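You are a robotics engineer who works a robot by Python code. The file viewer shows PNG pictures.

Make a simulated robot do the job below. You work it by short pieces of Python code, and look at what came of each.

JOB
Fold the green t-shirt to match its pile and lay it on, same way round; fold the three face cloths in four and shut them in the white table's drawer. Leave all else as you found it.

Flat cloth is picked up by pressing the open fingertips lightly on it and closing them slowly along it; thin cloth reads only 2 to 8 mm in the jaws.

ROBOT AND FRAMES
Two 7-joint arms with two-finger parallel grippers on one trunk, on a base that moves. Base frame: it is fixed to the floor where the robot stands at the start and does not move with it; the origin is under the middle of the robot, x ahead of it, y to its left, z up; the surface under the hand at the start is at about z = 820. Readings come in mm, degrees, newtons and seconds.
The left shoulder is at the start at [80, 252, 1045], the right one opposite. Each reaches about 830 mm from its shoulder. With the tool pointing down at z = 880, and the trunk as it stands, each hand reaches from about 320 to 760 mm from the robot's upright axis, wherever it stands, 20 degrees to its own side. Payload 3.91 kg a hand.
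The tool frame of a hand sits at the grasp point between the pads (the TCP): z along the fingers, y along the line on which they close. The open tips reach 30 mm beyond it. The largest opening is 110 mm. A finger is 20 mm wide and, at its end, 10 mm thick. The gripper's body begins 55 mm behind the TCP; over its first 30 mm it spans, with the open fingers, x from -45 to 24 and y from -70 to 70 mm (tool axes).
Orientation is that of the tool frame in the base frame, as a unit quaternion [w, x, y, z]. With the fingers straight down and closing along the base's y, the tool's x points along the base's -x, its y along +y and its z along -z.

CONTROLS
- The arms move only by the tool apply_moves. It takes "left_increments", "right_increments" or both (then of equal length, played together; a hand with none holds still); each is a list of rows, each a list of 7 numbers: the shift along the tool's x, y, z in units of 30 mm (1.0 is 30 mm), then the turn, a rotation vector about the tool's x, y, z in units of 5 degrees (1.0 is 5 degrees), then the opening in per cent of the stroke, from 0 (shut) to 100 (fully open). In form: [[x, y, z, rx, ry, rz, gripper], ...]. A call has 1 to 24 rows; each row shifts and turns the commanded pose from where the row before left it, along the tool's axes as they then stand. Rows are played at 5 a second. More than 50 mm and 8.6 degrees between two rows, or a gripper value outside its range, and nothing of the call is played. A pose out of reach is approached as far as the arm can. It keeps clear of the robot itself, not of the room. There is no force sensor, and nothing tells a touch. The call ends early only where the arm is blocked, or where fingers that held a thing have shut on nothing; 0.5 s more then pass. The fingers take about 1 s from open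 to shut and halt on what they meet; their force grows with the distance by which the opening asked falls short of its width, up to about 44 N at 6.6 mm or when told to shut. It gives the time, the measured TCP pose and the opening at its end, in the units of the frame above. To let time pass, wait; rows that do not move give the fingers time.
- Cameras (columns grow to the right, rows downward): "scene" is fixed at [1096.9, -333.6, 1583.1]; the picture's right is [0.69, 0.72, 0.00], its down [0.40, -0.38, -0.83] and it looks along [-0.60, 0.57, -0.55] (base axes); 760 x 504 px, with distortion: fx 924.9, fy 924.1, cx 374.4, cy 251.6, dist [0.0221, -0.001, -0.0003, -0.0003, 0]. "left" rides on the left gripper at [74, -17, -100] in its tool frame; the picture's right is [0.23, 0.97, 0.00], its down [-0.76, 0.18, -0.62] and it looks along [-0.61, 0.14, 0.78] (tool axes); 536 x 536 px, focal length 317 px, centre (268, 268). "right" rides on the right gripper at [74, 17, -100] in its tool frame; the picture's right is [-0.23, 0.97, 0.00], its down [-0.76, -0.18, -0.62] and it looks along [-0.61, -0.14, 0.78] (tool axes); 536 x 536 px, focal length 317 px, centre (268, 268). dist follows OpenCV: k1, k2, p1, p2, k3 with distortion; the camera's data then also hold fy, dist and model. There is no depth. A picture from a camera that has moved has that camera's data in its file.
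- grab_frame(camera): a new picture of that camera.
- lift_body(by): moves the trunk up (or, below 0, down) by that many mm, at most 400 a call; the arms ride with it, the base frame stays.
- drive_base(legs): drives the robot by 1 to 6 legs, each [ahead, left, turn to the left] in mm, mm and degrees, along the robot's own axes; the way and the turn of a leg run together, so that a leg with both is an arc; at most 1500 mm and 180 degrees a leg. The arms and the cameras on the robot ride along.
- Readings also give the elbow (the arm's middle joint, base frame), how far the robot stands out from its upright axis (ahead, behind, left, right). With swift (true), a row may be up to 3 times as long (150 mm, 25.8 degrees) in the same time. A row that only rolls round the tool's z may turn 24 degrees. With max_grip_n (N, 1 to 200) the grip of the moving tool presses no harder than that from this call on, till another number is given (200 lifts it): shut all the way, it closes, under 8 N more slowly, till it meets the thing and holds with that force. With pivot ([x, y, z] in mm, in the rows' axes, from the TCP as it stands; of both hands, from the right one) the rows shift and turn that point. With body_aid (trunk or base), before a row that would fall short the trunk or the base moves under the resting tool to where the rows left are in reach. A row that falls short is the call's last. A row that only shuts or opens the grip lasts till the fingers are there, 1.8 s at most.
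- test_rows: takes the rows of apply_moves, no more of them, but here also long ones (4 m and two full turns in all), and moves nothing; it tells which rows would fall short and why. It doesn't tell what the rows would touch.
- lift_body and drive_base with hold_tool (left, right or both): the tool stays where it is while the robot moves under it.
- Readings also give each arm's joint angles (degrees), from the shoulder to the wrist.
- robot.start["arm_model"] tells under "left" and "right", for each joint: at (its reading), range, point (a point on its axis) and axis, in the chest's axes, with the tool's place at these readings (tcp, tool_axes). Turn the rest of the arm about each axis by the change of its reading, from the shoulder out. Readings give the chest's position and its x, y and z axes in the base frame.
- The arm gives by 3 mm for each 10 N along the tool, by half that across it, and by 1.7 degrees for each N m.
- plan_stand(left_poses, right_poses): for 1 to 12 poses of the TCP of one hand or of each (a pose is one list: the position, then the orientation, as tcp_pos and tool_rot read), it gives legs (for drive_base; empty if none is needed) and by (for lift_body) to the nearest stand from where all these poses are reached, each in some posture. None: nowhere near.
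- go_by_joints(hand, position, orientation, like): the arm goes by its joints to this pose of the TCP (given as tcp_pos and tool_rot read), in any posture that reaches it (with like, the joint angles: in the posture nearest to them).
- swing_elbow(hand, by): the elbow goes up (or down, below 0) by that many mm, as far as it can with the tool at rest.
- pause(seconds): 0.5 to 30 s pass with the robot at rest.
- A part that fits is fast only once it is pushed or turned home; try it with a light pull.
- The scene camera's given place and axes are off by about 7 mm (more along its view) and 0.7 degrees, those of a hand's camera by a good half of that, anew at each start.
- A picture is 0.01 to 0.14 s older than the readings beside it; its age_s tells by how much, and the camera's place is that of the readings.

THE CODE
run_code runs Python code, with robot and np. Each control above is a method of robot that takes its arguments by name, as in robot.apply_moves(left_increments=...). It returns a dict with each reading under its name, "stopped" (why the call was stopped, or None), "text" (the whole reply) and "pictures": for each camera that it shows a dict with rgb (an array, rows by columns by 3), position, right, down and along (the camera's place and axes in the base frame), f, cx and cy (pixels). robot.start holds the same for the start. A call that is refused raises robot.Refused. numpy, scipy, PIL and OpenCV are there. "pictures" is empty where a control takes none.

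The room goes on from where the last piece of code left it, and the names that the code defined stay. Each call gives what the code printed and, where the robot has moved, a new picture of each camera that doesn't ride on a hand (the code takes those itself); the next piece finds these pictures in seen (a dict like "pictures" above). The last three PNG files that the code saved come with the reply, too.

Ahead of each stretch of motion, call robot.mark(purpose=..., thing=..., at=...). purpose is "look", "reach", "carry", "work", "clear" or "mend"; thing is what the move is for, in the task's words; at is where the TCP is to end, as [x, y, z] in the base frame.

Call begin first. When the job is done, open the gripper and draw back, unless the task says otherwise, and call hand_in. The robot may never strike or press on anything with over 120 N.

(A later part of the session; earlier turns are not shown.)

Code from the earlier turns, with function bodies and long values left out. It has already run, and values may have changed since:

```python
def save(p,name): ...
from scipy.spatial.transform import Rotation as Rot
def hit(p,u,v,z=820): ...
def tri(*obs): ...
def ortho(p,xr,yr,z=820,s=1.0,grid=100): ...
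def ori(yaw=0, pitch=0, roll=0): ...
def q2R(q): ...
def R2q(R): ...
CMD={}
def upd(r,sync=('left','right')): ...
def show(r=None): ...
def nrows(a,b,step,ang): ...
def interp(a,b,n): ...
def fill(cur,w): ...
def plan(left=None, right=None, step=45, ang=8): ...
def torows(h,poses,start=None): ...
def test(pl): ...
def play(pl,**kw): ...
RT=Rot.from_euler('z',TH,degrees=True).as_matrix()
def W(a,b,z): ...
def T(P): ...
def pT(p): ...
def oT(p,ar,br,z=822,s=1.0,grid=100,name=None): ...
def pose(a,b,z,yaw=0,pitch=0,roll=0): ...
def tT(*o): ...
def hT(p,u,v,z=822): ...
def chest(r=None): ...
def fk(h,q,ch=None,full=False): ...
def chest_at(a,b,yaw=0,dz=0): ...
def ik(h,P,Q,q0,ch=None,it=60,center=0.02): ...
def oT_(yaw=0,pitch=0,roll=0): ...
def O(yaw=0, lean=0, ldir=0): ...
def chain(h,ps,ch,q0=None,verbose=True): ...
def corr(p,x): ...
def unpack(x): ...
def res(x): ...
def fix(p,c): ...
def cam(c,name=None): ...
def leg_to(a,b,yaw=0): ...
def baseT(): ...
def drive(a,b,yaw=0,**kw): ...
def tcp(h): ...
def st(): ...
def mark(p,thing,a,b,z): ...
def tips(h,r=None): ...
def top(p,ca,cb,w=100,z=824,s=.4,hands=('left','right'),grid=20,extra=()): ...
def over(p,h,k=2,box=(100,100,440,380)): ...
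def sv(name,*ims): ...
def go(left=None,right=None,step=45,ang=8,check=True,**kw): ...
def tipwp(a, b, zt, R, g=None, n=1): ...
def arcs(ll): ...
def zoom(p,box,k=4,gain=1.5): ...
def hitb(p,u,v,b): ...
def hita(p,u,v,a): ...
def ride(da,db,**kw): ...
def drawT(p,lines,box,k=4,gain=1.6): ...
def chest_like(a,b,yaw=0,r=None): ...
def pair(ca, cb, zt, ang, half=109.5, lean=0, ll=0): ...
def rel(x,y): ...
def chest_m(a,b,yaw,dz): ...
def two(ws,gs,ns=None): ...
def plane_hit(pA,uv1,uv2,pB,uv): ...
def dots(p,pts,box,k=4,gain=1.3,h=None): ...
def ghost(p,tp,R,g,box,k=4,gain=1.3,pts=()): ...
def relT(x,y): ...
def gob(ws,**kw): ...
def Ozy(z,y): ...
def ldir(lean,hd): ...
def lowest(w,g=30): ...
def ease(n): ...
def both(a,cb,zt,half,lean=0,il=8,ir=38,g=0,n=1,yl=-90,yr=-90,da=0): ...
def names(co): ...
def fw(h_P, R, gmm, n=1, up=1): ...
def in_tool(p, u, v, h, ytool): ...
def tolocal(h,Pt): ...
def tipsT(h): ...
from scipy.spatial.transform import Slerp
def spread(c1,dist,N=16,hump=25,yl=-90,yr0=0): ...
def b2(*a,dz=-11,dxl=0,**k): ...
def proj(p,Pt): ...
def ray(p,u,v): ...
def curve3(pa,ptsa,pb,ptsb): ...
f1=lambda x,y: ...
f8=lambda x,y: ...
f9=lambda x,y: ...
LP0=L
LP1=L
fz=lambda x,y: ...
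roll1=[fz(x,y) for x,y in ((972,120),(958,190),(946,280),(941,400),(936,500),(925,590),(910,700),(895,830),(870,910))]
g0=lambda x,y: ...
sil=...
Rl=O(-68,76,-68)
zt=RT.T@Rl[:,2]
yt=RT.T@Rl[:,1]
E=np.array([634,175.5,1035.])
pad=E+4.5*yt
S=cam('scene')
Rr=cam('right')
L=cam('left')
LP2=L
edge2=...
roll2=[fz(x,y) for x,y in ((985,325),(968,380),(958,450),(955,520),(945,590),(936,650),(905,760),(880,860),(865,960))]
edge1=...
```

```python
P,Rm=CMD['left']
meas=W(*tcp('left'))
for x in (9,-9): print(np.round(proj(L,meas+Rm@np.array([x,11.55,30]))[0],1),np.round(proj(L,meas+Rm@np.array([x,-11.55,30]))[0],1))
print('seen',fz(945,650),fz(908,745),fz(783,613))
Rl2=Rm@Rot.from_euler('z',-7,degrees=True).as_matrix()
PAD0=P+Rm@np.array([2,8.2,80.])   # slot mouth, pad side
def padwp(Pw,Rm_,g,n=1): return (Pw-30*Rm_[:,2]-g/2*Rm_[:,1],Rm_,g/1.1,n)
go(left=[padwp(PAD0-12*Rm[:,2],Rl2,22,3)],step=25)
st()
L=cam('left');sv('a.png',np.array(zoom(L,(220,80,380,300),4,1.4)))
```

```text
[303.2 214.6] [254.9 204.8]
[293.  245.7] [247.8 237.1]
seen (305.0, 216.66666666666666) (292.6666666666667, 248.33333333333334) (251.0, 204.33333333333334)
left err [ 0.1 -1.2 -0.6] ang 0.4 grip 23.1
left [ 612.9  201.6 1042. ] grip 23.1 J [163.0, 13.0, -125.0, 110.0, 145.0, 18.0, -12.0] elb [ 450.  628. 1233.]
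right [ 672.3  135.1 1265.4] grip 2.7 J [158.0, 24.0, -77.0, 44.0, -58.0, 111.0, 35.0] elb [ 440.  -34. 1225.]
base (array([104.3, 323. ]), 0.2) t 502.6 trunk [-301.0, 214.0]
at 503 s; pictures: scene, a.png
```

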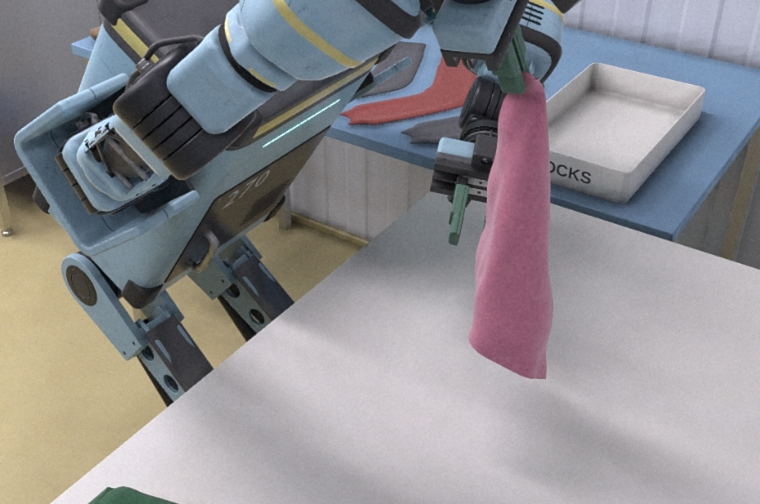

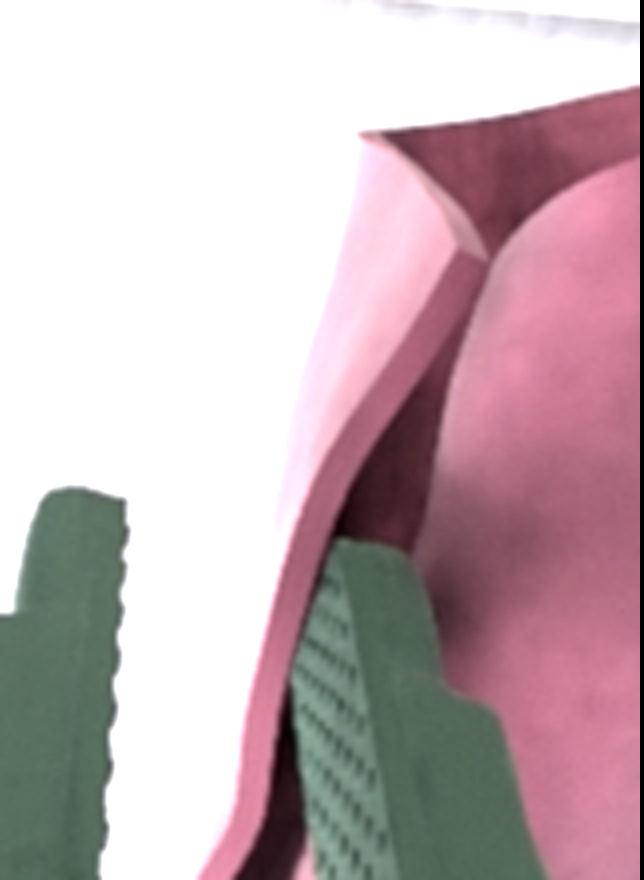

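```python
LP3=L
f3=lambda x,y:(220+x/4,80+y/4)
inner3=[f3(x,y) for x,y in ((488,262),(420,380),(352,480),(330,540),(300,630),(286,700),(272,770),(265,825))]
mid3=[f3(x,y) for x,y in ((472,252),(405,368),(336,468),(314,535),(285,625),(269,700),(255,770),(250,820))]
def tolocalm(h,Pt):
    return np.round(CMD[h][1].T@(W(*Pt)-W(*tcp(h))),1)
for e_,X in curve3(LP1,edge1[:6],LP3,mid3): print('edge mid',X,round(e_,1),tolocalm('left',X))
roll3=[f3(x,y) for x,y in ((492,262),(460,340),(440,420),(425,500),(415,555))]
for e_,X in curve3(LP1,roll1[1:4],LP3,roll3): print('roll',X,round(e_,1),tolocalm('left',X))
print('corner',tT((LP2,270+318/8,60+436/8),(LP3,*mid3[0]),(LP1,*edge1[0])))
```

```text
edge mid [636.  182.  990.4] 0.0 [41.5 19.3 38.5]
edge mid [ 634.6  180.5 1003.4] 0.2 [29.  15.9 36.2]
edge mid [ 633.6  176.2 1018.2] 0.2 [14.2 11.5 36.1]
edge mid [ 636.1  174.3 1035.9] 0.0 [-3.7 10.9 34.5]
edge mid [ 641.6  171.9 1057.2] 0.0 [-25.7  12.4  33.5]
edge mid [ 646.6  169.  1070.8] 1.6 [-40.3  14.2  34.6]
roll [637.  184.6 991.5] 0.0 [40.7 21.1 36.3]
roll [ 639.2  184.  1008.4] 0.2 [23.9 20.9 33.5]
roll [ 646.9  178.8 1029.1] 8.8 [ 1.5 23.3 36. ]
corner (array([635.9, 180.8, 990.9]), array([1.6, 1. , 0.7]))
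at 503 s; pictures: none, as the robot has not moved
```

```python
P,Rm=CMD['left']
go(left=[(P+Rm@np.array([0,2.8,2]),Rm,20,1),(P+Rm@np.array([0,3.0,16]),Rm,20,3)],step=25)
st()
L=cam('left');sv('a.png',np.array(zoom(L,(220,80,380,320),4,1.4)))
```

```text
left err [ 0.8 -1.1 -0.7] ang 0.4 grip 23.1
left [ 622.1  188.4 1037.7] grip 23.1 J [161.0, 11.0, -124.0, 106.0, 144.0, 18.0, -12.0] elb [ 457.  616. 1226.]
right [ 672.4  135.1 1265.4] grip 2.7 J [158.0, 24.0, -77.0, 44.0, -58.0, 111.0, 35.0] elb [ 440.  -34. 1225.]
base (array([104.3, 323. ]), 0.2) t 504.8 trunk [-301.0, 214.0]
at 505 s; pictures: scene, a.png
```

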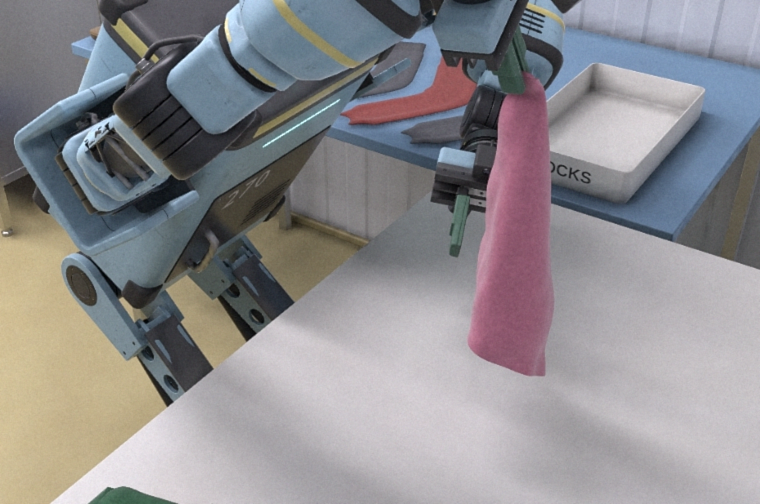

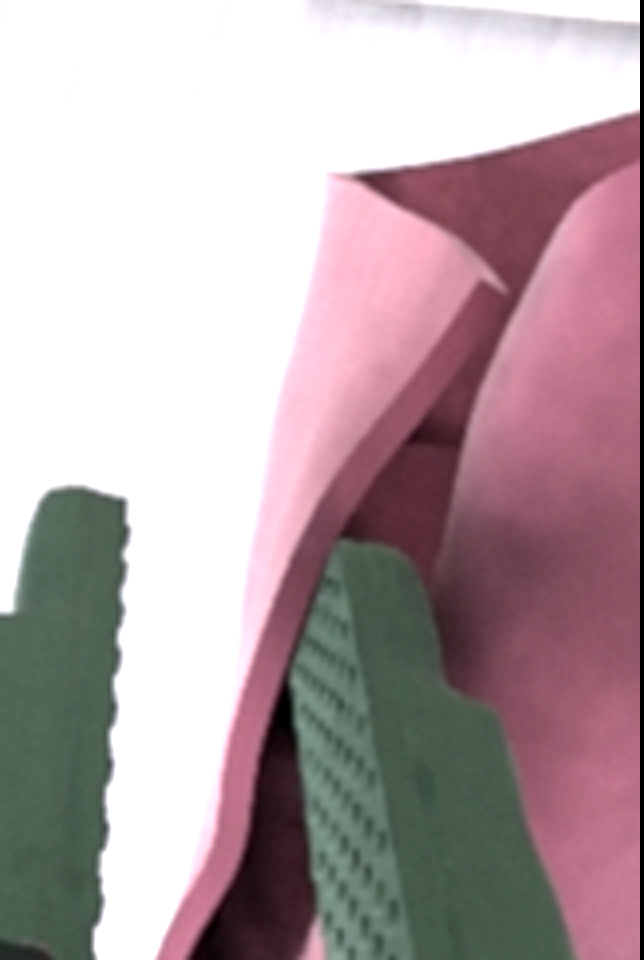

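```python
Rn=cam('right');Ln=cam('left')
A_=np.array(zoom(Rr,(220,0,500,260),3,1.1));B_=np.array(zoom(Rn,(220,0,500,260),3,1.1))
sv('a.png',A_,B_)
sv('b.png',np.array(zoom(Ln,(260,120,370,290),6,1.5)),np.array(zoom(LP3,(260,120,370,290),6,1.5)))
```

```text
at 505 s; pictures: a.png, b.png
```

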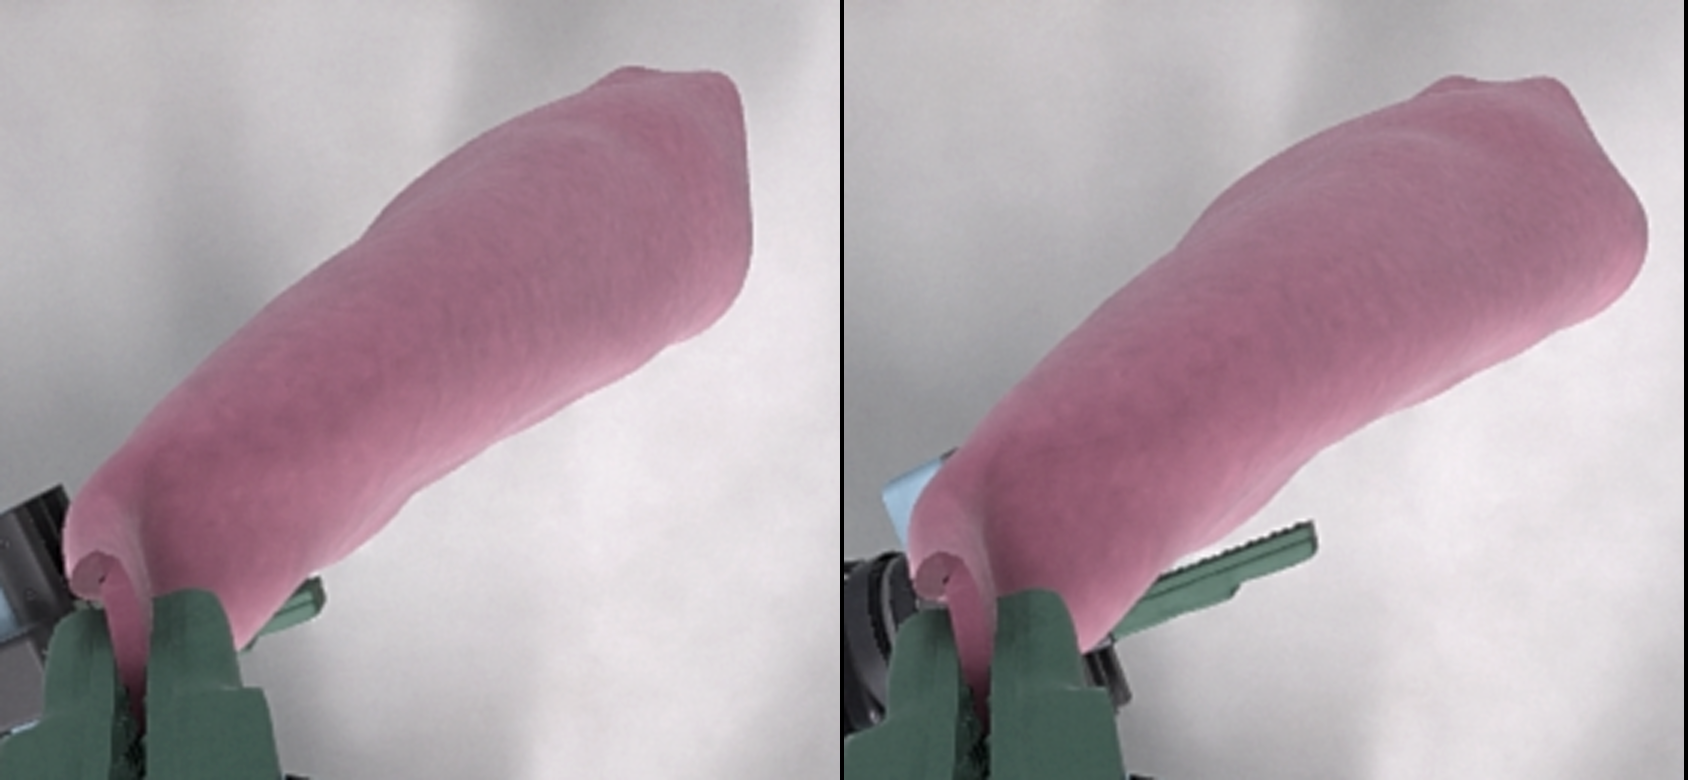

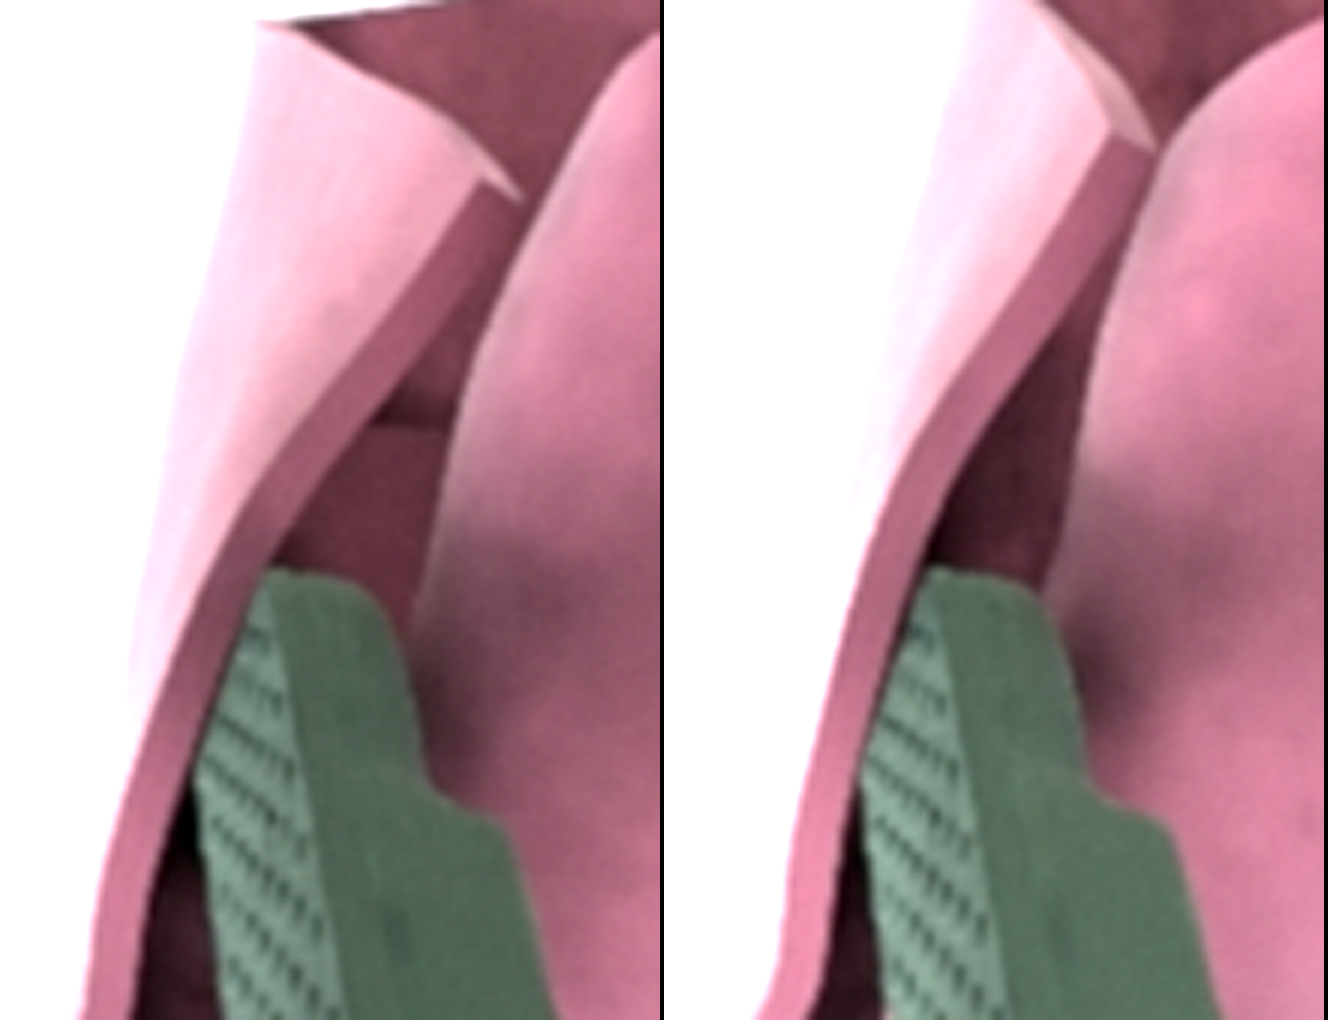

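```python
mark('mend','pink face cloth',622,205,1040)
P,Rm=CMD['left']
go(left=[(P+Rm@np.array([0,5,-8]),Rm,20,2),(P+Rm@np.array([0,7,-18]),Rm,20,2)],step=25)
st()
L=cam('left');L=cam('left');sv('a.png',np.array(zoom(L,(240,100,380,290),5,1.4)))
```

```text
left err [ 0.3 -1.3 -1.1] ang 0.4 grip 23.1
left [ 621.4  207.3 1040.8] grip 23.1 J [161.0, 14.0, -124.0, 109.0, 143.0, 17.0, -12.0] elb [ 454.  635. 1226.]
right [ 672.5  135.1 1265.3] grip 2.7 J [158.0, 24.0, -77.0, 44.0, -58.0, 111.0, 35.0] elb [ 440.  -34. 1225.]
base (array([104.3, 323. ]), 0.2) t 506.3 trunk [-301.0, 214.0]
at 507 s; pictures: scene, a.png
```

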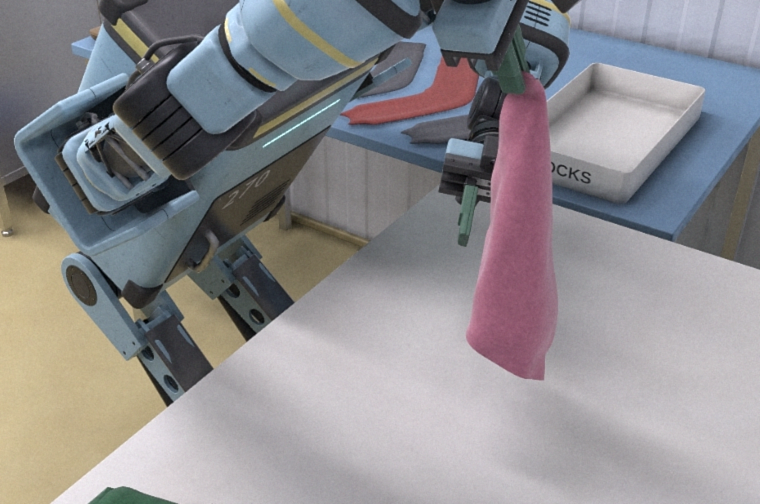

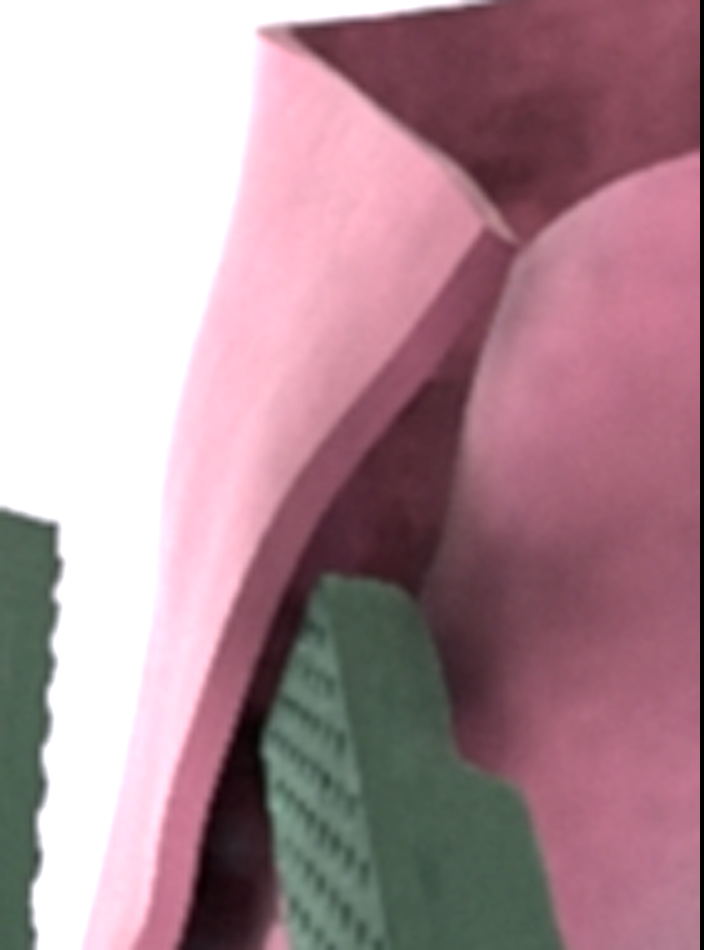

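```python
mark('reach','pink face cloth',632,185,1000)
P,Rm=CMD['left']
go(left=[(P+Rm@np.array([0,3,6]),Rm,20,2),(P+Rm@np.array([0,3,24]),Rm,20,4)],step=25)
st()
L=cam('left');L=cam('left');sv('a.png',np.array(zoom(L,(220,100,400,320),4,1.4)))
```

```text
left err [ 0.7 -1.7 -0.5] ang 0.4 grip 23.1
left [ 633.1  186.4 1035.2] grip 23.1 J [159.0, 11.0, -124.0, 104.0, 142.0, 16.0, -12.0] elb [ 463.  616. 1217.]
right [ 672.5  135.1 1265.3] grip 2.7 J [158.0, 24.0, -77.0, 44.0, -58.0, 111.0, 35.0] elb [ 440.  -34. 1225.]
base (array([104.3, 323. ]), 0.2) t 508.2 trunk [-301.0, 214.0]
at 508 s; pictures: scene, a.png
```

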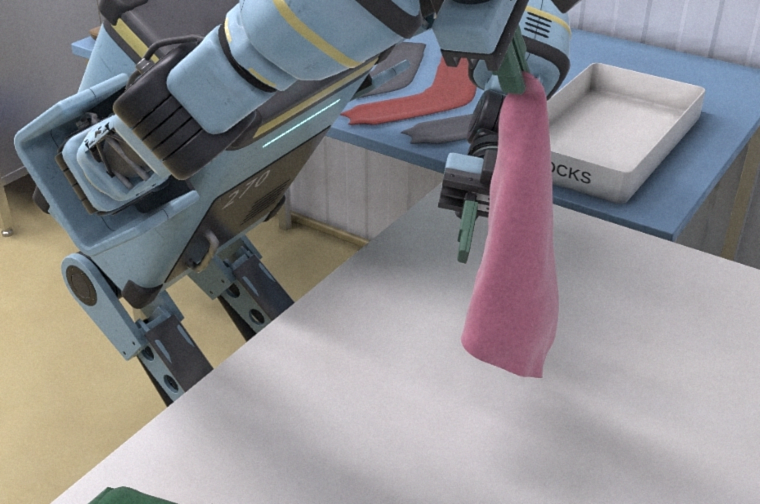

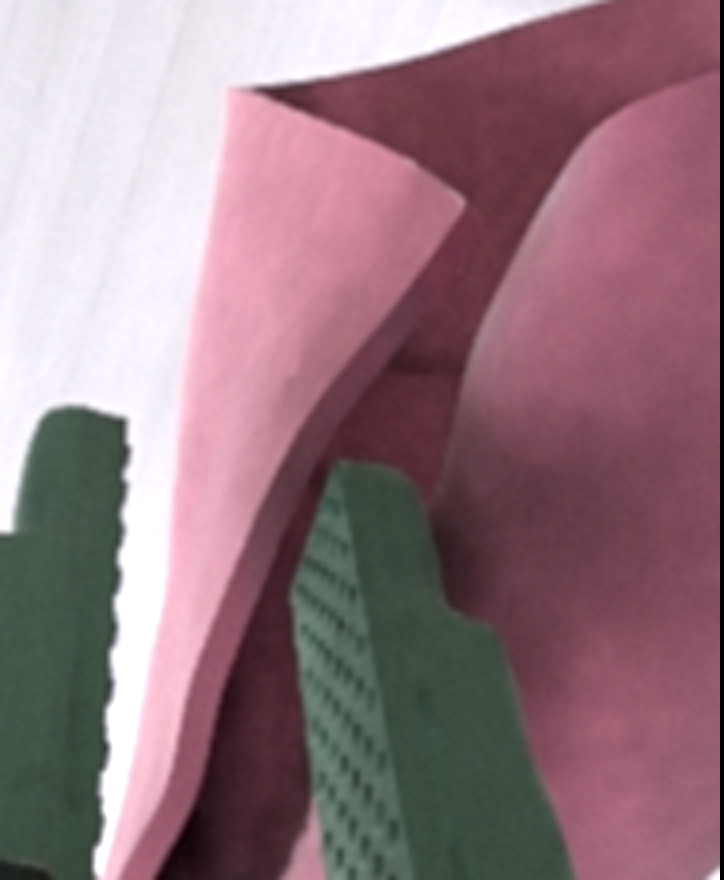

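```python
Rn=cam('right');Ln=cam('left')
sv('a.png',A_,np.array(zoom(Rn,(220,0,500,260),3,1.1)))
sv('b.png',np.array(zoom(Ln,(220,100,400,340),4,1.8)))
```

```text
at 508 s; pictures: a.png, b.png
```

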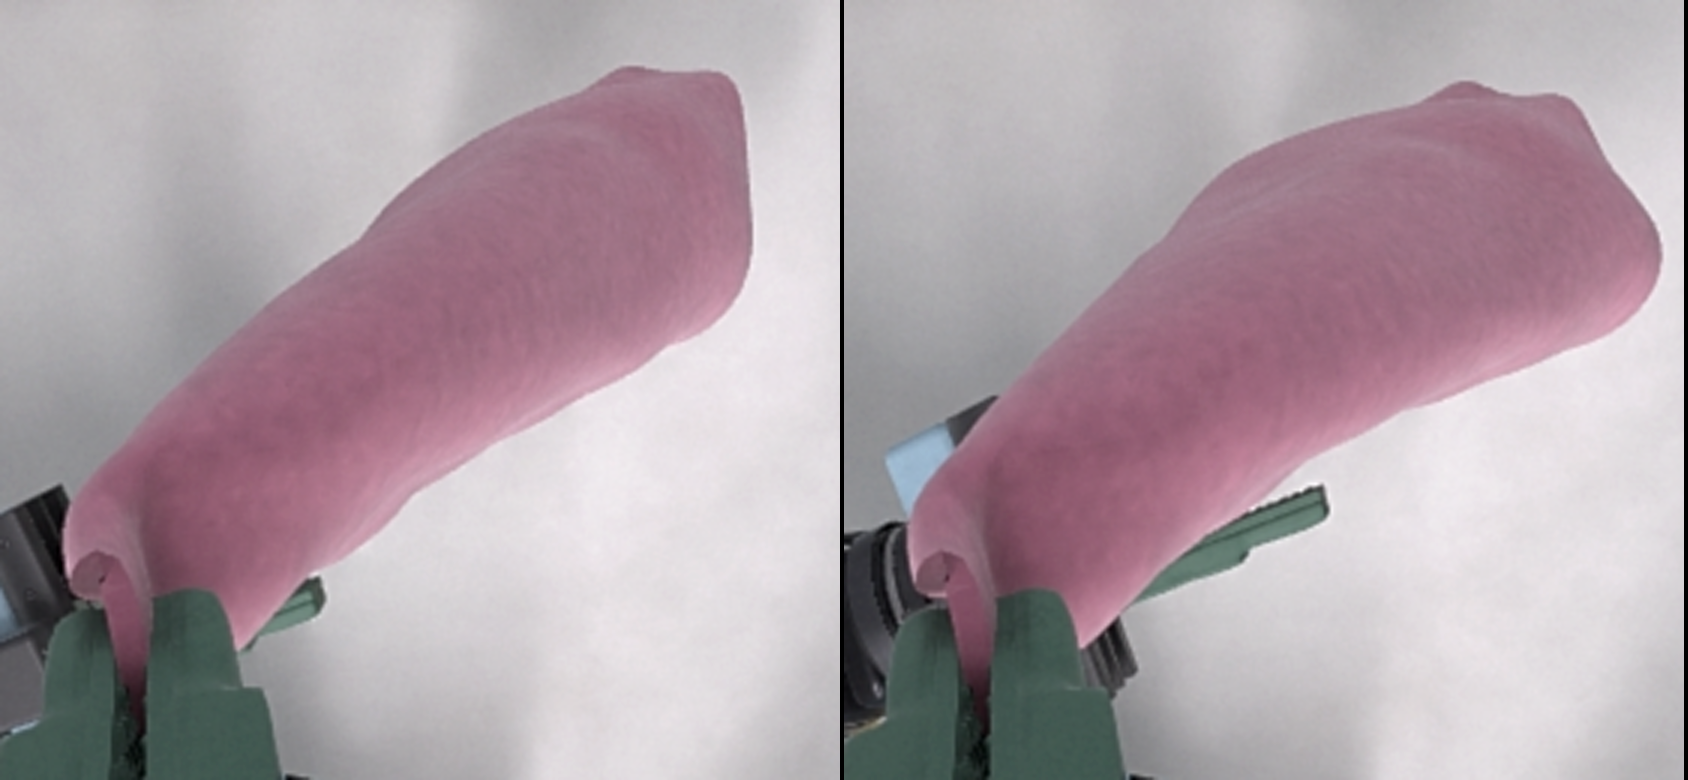

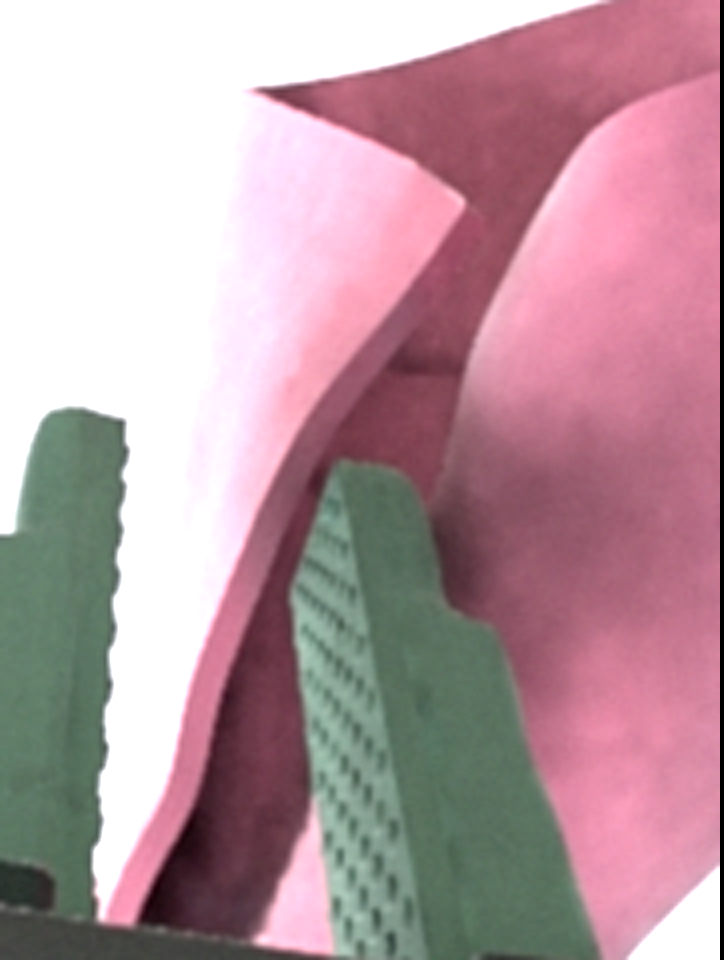

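```python
P,Rm=CMD['left']
go(left=[(P+Rm@np.array([-12,0,10]),Rm,20,4)],step=25)
st()
L=cam('left');L=cam('left');Rn=cam('right');sv('a.png',np.array(zoom(L,(220,100,400,340),4,1.4)),np.array(zoom(Rn,(220,0,500,260),3,1.1)))
```

```text
left err [ 0.7 -1.3 -0.9] ang 0.3 grip 23.1
left [ 639.3  175.6 1044. ] grip 23.1 J [159.0, 10.0, -122.0, 101.0, 143.0, 14.0, -11.0] elb [ 464.  607. 1217.]
right [ 672.5  135.1 1265.3] grip 2.7 J [158.0, 24.0, -77.0, 44.0, -58.0, 111.0, 35.0] elb [ 440.  -34. 1225.]
base (array([104.3, 323. ]), 0.2) t 509.4 trunk [-301.0, 214.0]
at 510 s; pictures: scene, a.png
```

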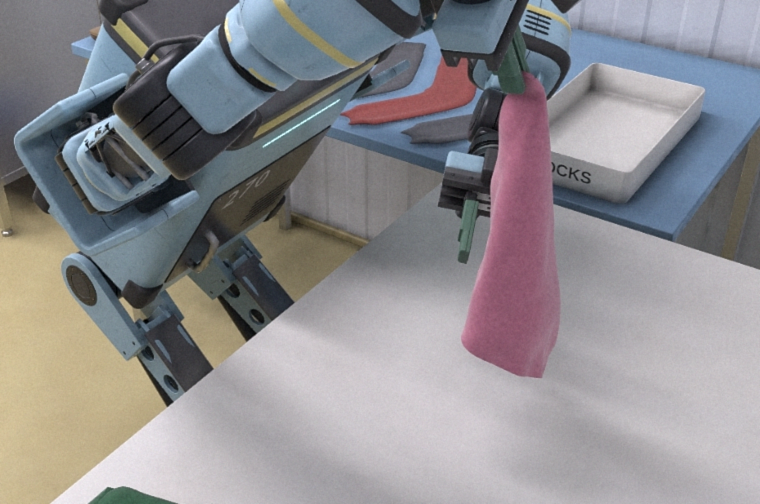

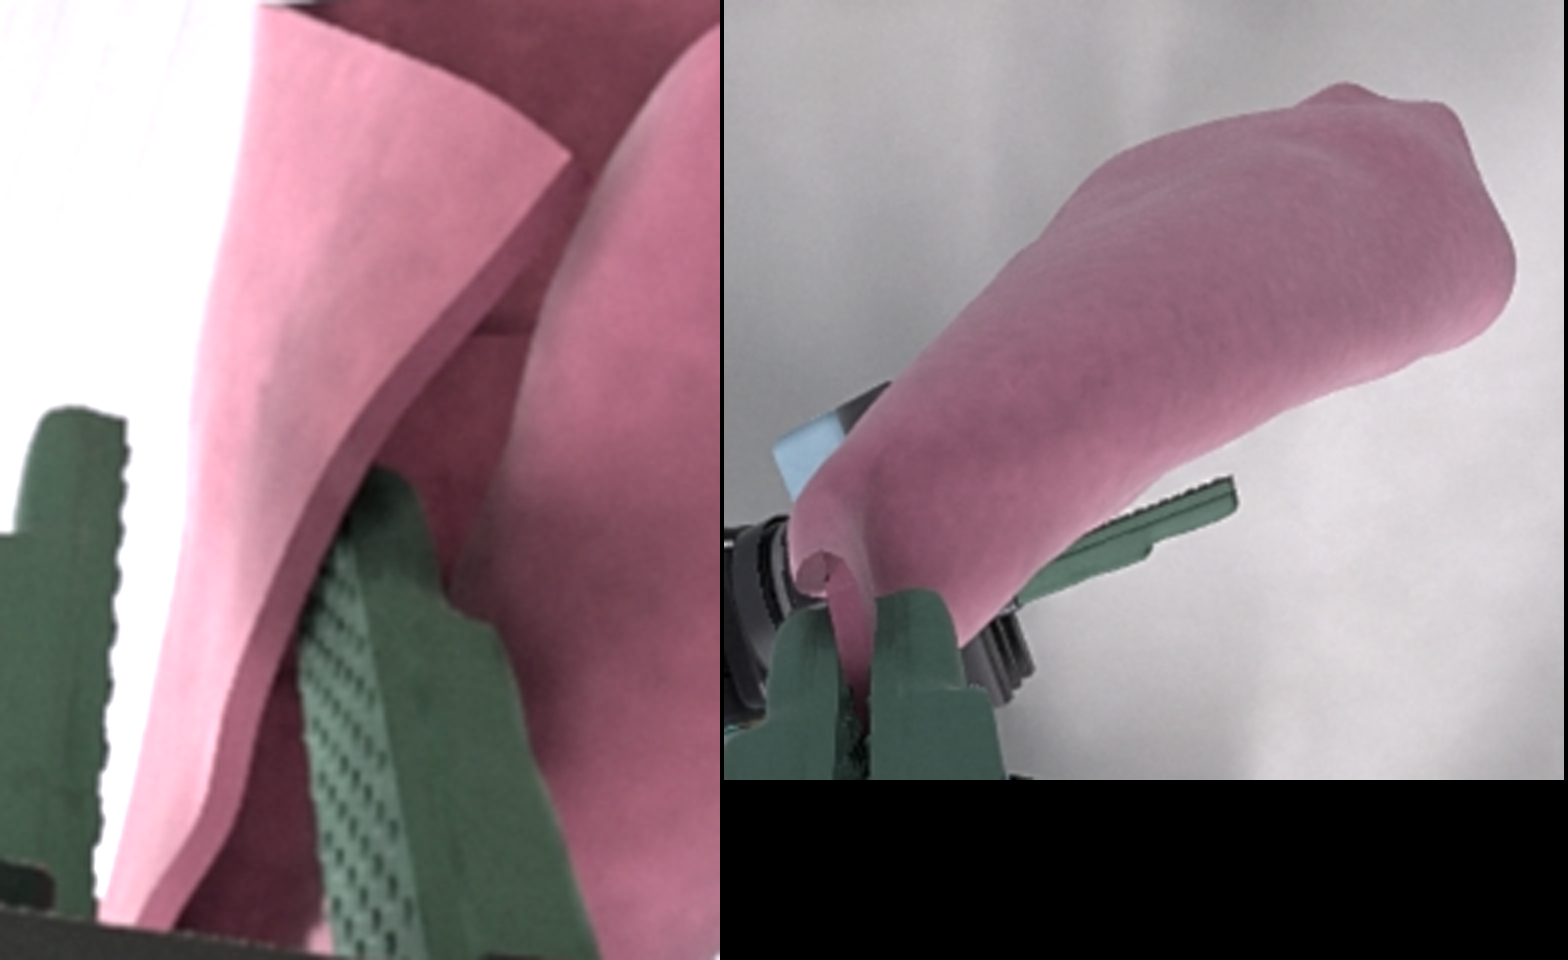

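```python
P,Rm=CMD['left'];print(T(P+30*Rm[:,2]+11.5*Rm[:,1]))
go(left=[fw((655,152,1024),O(-72,77,-72),26,3,up=1),fw((647,153,1008),O(-78,78,-78),28,4,up=1)],step=20)
st()
L=cam('left');L=cam('left');Rn=cam('right');sv('a.png',np.array(zoom(L,(200,100,400,340),4,1.4)),np.array(zoom(Rn,(220,0,500,260),3,1.1)))
```

```text
[ 660.28230415  154.66020956 1036.24598935]
left err [ 1.  -1.2 -1.1] ang 0.3 grip 29.1
left [ 627.9  177.4 1013.1] grip 29.1 J [139.0, 17.0, -106.0, 99.0, 120.0, 1.0, -17.0] elb [ 500.  647. 1118.]
right [ 672.5  135.  1265.3] grip 2.7 J [158.0, 24.0, -77.0, 44.0, -58.0, 111.0, 35.0] elb [ 440.  -34. 1225.]
base (array([104.3, 323. ]), 0.2) t 511.8 trunk [-301.0, 214.0]
at 512 s; pictures: scene, a.png
```

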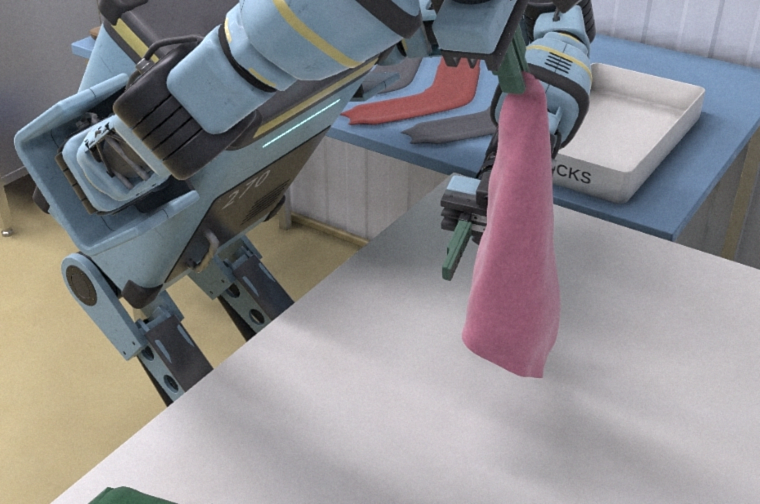

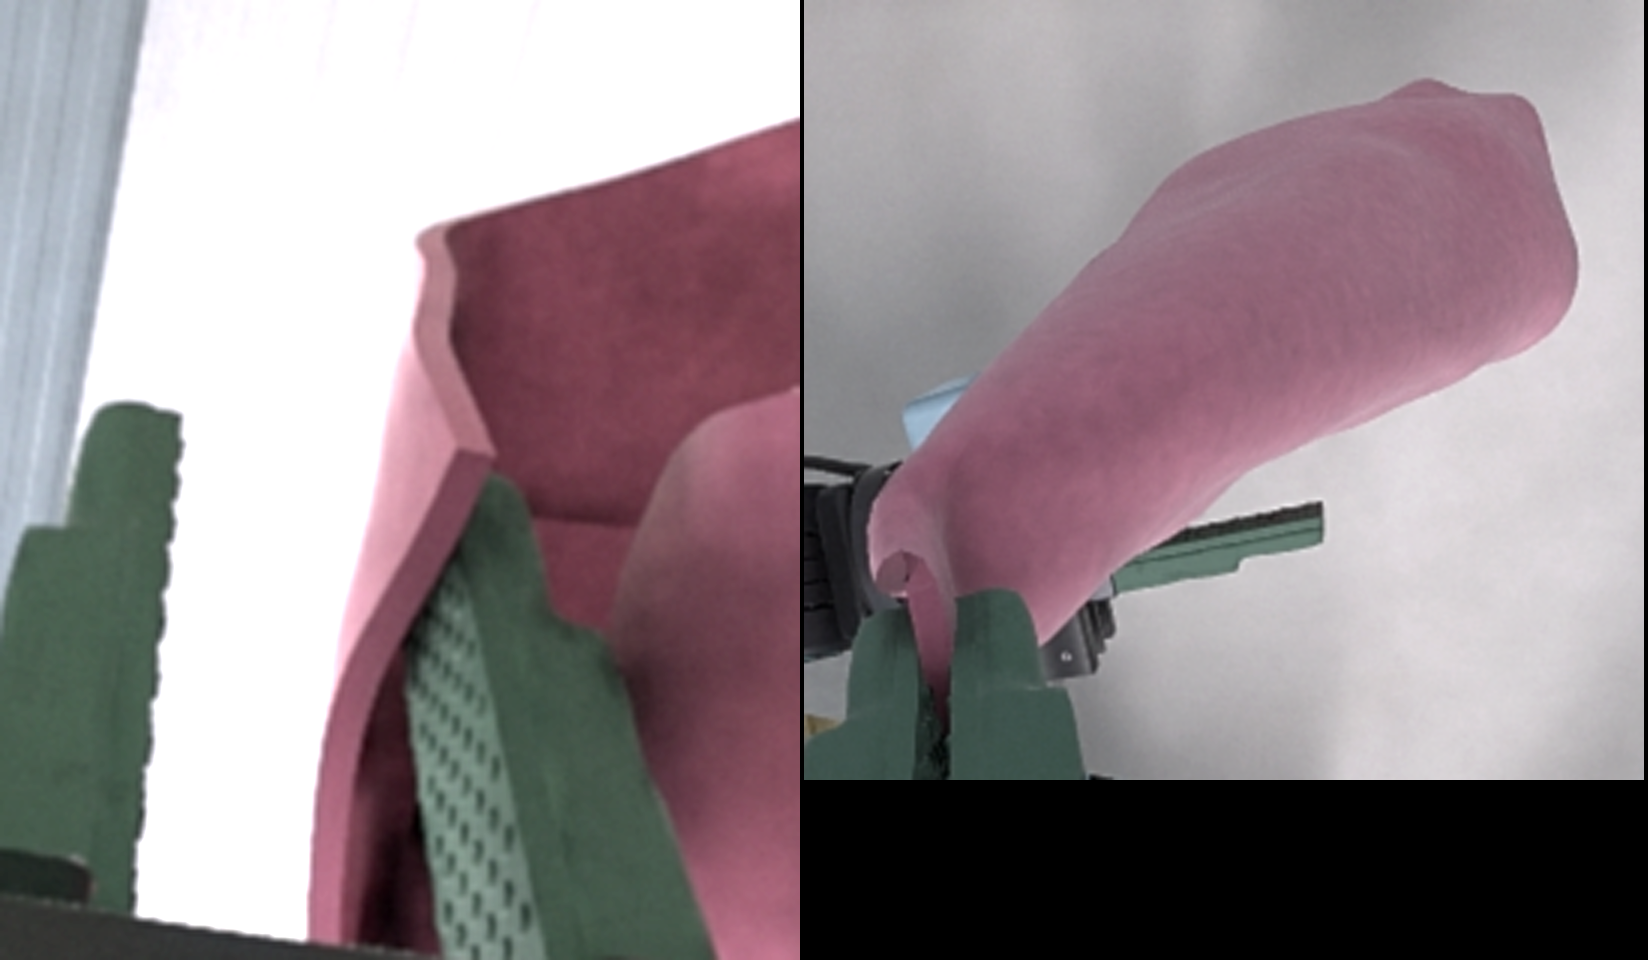

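```python
def tool_hit(p,h,u,v,ax,val):
    Rm=CMD[h][1];P=W(*tcp(h));C=Rm.T@(p['position']-P);d=Rm.T@ray(p,u,v)
    return np.round(C+d*(val-C[ax])/d[ax],1)
print(tool_hit(L,'left',313.7,238.7,0,10),tool_hit(L,'left',323.5,214.5,1,15),tool_hit(L,'left',323.5,214.5,0,20),tool_hit(L,'left',302,260,1,14.5))
go(left=[fw((645,145,996),O(-83,79,-83),28,4,up=1)],step=20)
st()
L=cam('left');L=cam('left');sv('a.png',np.array(zoom(L,(200,100,400,340),4,1.4)))
```

```text
[10.  14.3  9.1] [21.1 15.  10.3] [20.  15.7 12.6] [-6.2 14.5 15.5]
left err [ 1.  -1.3 -0.5] ang 0.2 grip 29.1
left [ 628.2  171.1 1001.2] grip 29.1 J [123.0, 18.0, -90.0, 95.0, 117.0, -12.0, -28.0] elb [ 510.  650. 1038.]
right [ 672.5  135.  1265.4] grip 2.7 J [158.0, 24.0, -77.0, 44.0, -58.0, 111.0, 35.0] elb [ 440.  -34. 1225.]
base (array([104.3, 323. ]), 0.2) t 513.5 trunk [-301.0, 214.0]
at 514 s; pictures: scene, a.png
```

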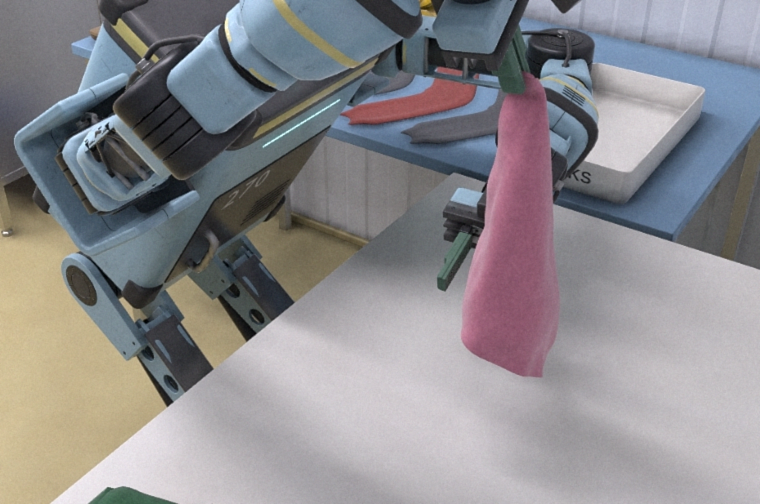

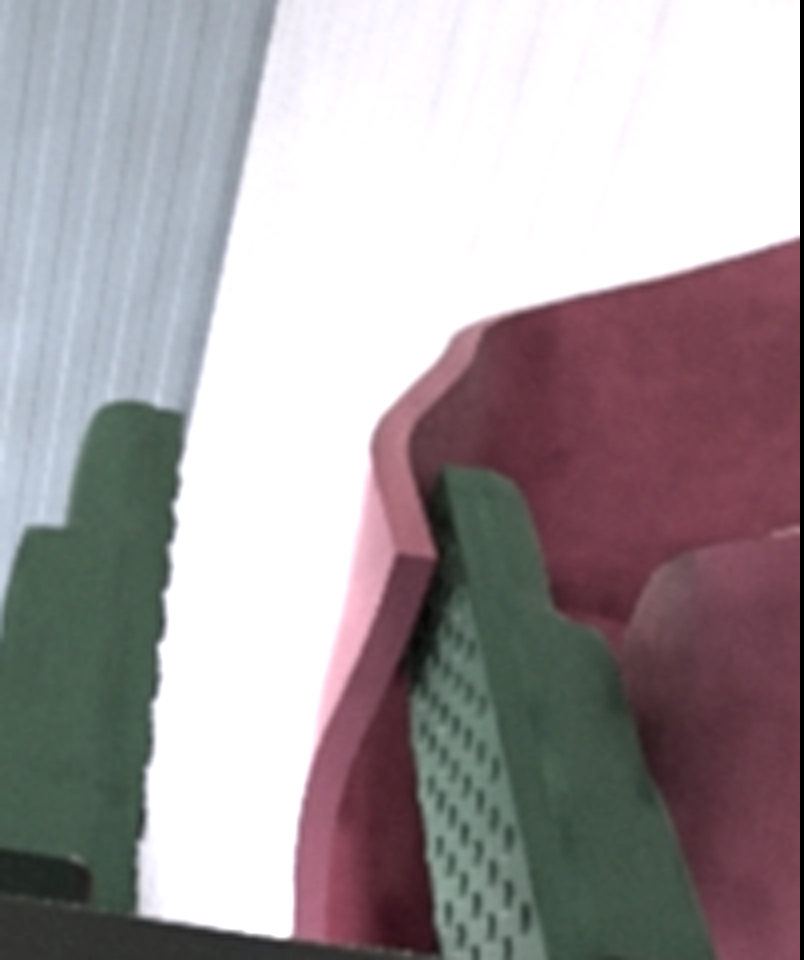

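```python
print(tool_hit(L,'left',308.7,239,1,14.5))
Rl=O(-85,79,-85)
p_,R_,_,_=fw((644,141,995.5),Rl,3,up=1)
go(left=[fw((644.5,141,995.5),Rl,26,2,up=1),(p_,R_,2.7,5),(p_,R_,0,2)],step=20)
st()
L=cam('left');sv('a.png',np.array(zoom(L,(180,100,400,340),4,1.4)))
```

```text
[ 4.8 14.5 17.2]
left err [ 0.8 -1.1 -1.4] ang 0.2 grip 2.7
left [640.5 169.  999.8] grip 2.7 J [118.0, 16.0, -83.0, 90.0, 119.0, -20.0, -35.0] elb [ 510.  640. 1010.]
right [ 672.5  135.1 1265.3] grip 2.7 J [158.0, 24.0, -77.0, 44.0, -58.0, 111.0, 35.0] elb [ 440.  -34. 1225.]
base (array([104.3, 323. ]), 0.2) t 516.0 trunk [-301.0, 214.0]
at 517 s; pictures: scene, a.png
```

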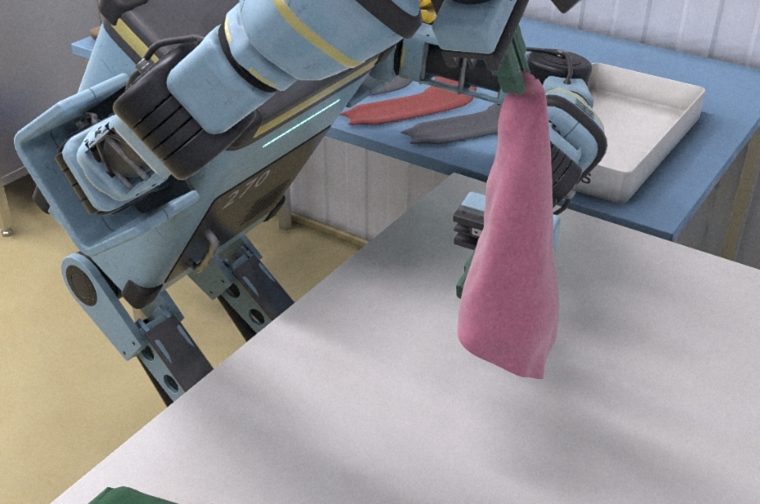

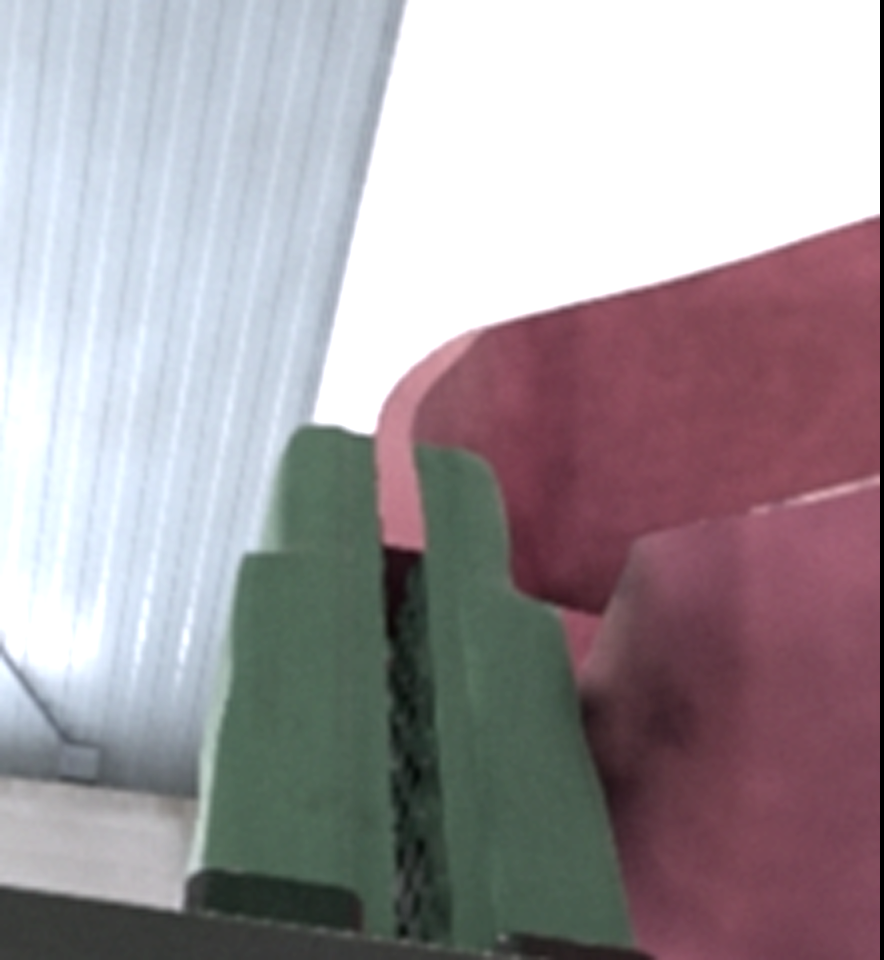

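```python
mark('work','pink face cloth',550,367,1165)
def spread2(c1,d1,dist,RL,RR,N=20,hump=25):
    tl,tr=tipsT('left'),tipsT('right')
    c0=(tl+tr)/2;d0=(tl-tr);L0=np.linalg.norm(d0);d0/=L0
    d1=np.array(d1,float);d1/=np.linalg.norm(d1);om=np.arccos(d0@d1)
    sl=Slerp([0,1],Rot.from_matrix([CMD['left'][1],RL]));sr=Slerp([0,1],Rot.from_matrix([CMD['right'][1],RR]))
    lw=[];rw=[]
    for t in ease(N):
        t=float(min(1,t))
        d=(np.sin((1-t)*om)*d0+np.sin(t*om)*d1)/np.sin(om)
        c=c0+(np.array(c1)-c0)*t+np.array([0,0,hump*np.sin(np.pi*t)])
        Lh=(L0+(dist-L0)*t-10*np.sin(np.pi*t))/2
        lw.append(tipwp(*(c+Lh*d),sl(t).as_matrix(),0));rw.append(tipwp(*(c-Lh*d),sr(t).as_matrix(),0))
    return lw,rw
lw,rw=spread2((560,367,1137),(0.04,1,-0.03),244,O(-90,8,-90),O(-180,50,90),N=18,hump=22)
chain('left',[w_[:2] for w_ in lw[2::3]],chest());chain('right',[w_[:2] for w_ in rw[2::3]],chest())
go(left=lw,right=rw,step=45,ang=8.4)
st()
S=cam('scene');Rr=cam('right');L=cam('left');sv('a.png',Rr['rgb'],L['rgb'])
```

```text
left [ 634.  200. 1012.] [120.  20. -81.  95. 113. -27. -27.] 0.0 0.0 elb [ 505.  666. 1025.]
left [ 619.  272. 1043.] [127.  29. -77. 100. 112. -45. -20.] 0.0 0.0 elb [ 487.  712. 1062.]
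left [ 600.  357. 1086.] [131.  33. -68. 100. 114. -73. -17.] 0.0 0.0 elb [ 471.  738. 1089.]
left [ 583.  430. 1125.] [139.  35. -65.  95. 117. -96. -18.] 0.0 0.0 elb [ 458.  744. 1128.]
left [ 570.  477. 1152.] [ 148.   35.  -70.   91.  119. -109.  -21.] 0.0 0.0 elb [ 442.  744. 1166.]
left [ 565.  493. 1163.] [ 152.   35.  -74.   90.  120. -113.  -23.] 0.0 0.0 elb [ 433.  743. 1184.]
right [ 665.  137. 1271.] [159.  25. -76.  46. -57. 111.  37.] 0.0 0.0 elb [ 438.  -39. 1225.]
right [ 644.  142. 1274.] [157.  29. -73.  54. -54. 108.  44.] 0.0 0.0 elb [ 434.  -62. 1215.]
right [ 616.  156. 1258.] [153.  35. -69.  69. -50. 101.  54.] 0.0 0.0 elb [ 431.  -95. 1189.]
right [ 587.  181. 1220.] [146.  41. -65.  86. -49.  90.  62.] 0.0 0.0 elb [ 429. -125. 1151.]
right [ 564.  208. 1178.] [139.  44. -62.  99. -51.  80.  68.] 0.0 0.0 elb [ 429. -140. 1119.]
right [ 555.  222. 1160.] [135.  45. -61. 104. -53.  77.  70.] 0.0 0.0 elb [ 431. -143. 1104.]
left err [ 0.5 -1.7 -0.6] ang 0.1 grip 2.7
right err [-0.4 -0.5 -0.7] ang 0.2 grip 2.7
left [ 565.   491.2 1162.5] grip 2.7 J [160.0, 36.0, -86.0, 90.0, 126.0, -107.0, -27.0] elb [ 413.  748. 1211.]
right [ 554.6  221.7 1159.2] grip 2.7 J [142.0, 47.0, -70.0, 104.0, -48.0, 72.0, 67.0] elb [ 417. -151. 1126.]
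base (array([104.3, 323. ]), 0.2) t 520.7 trunk [-301.0, 214.0]
at 522 s; pictures: scene, a.png
```

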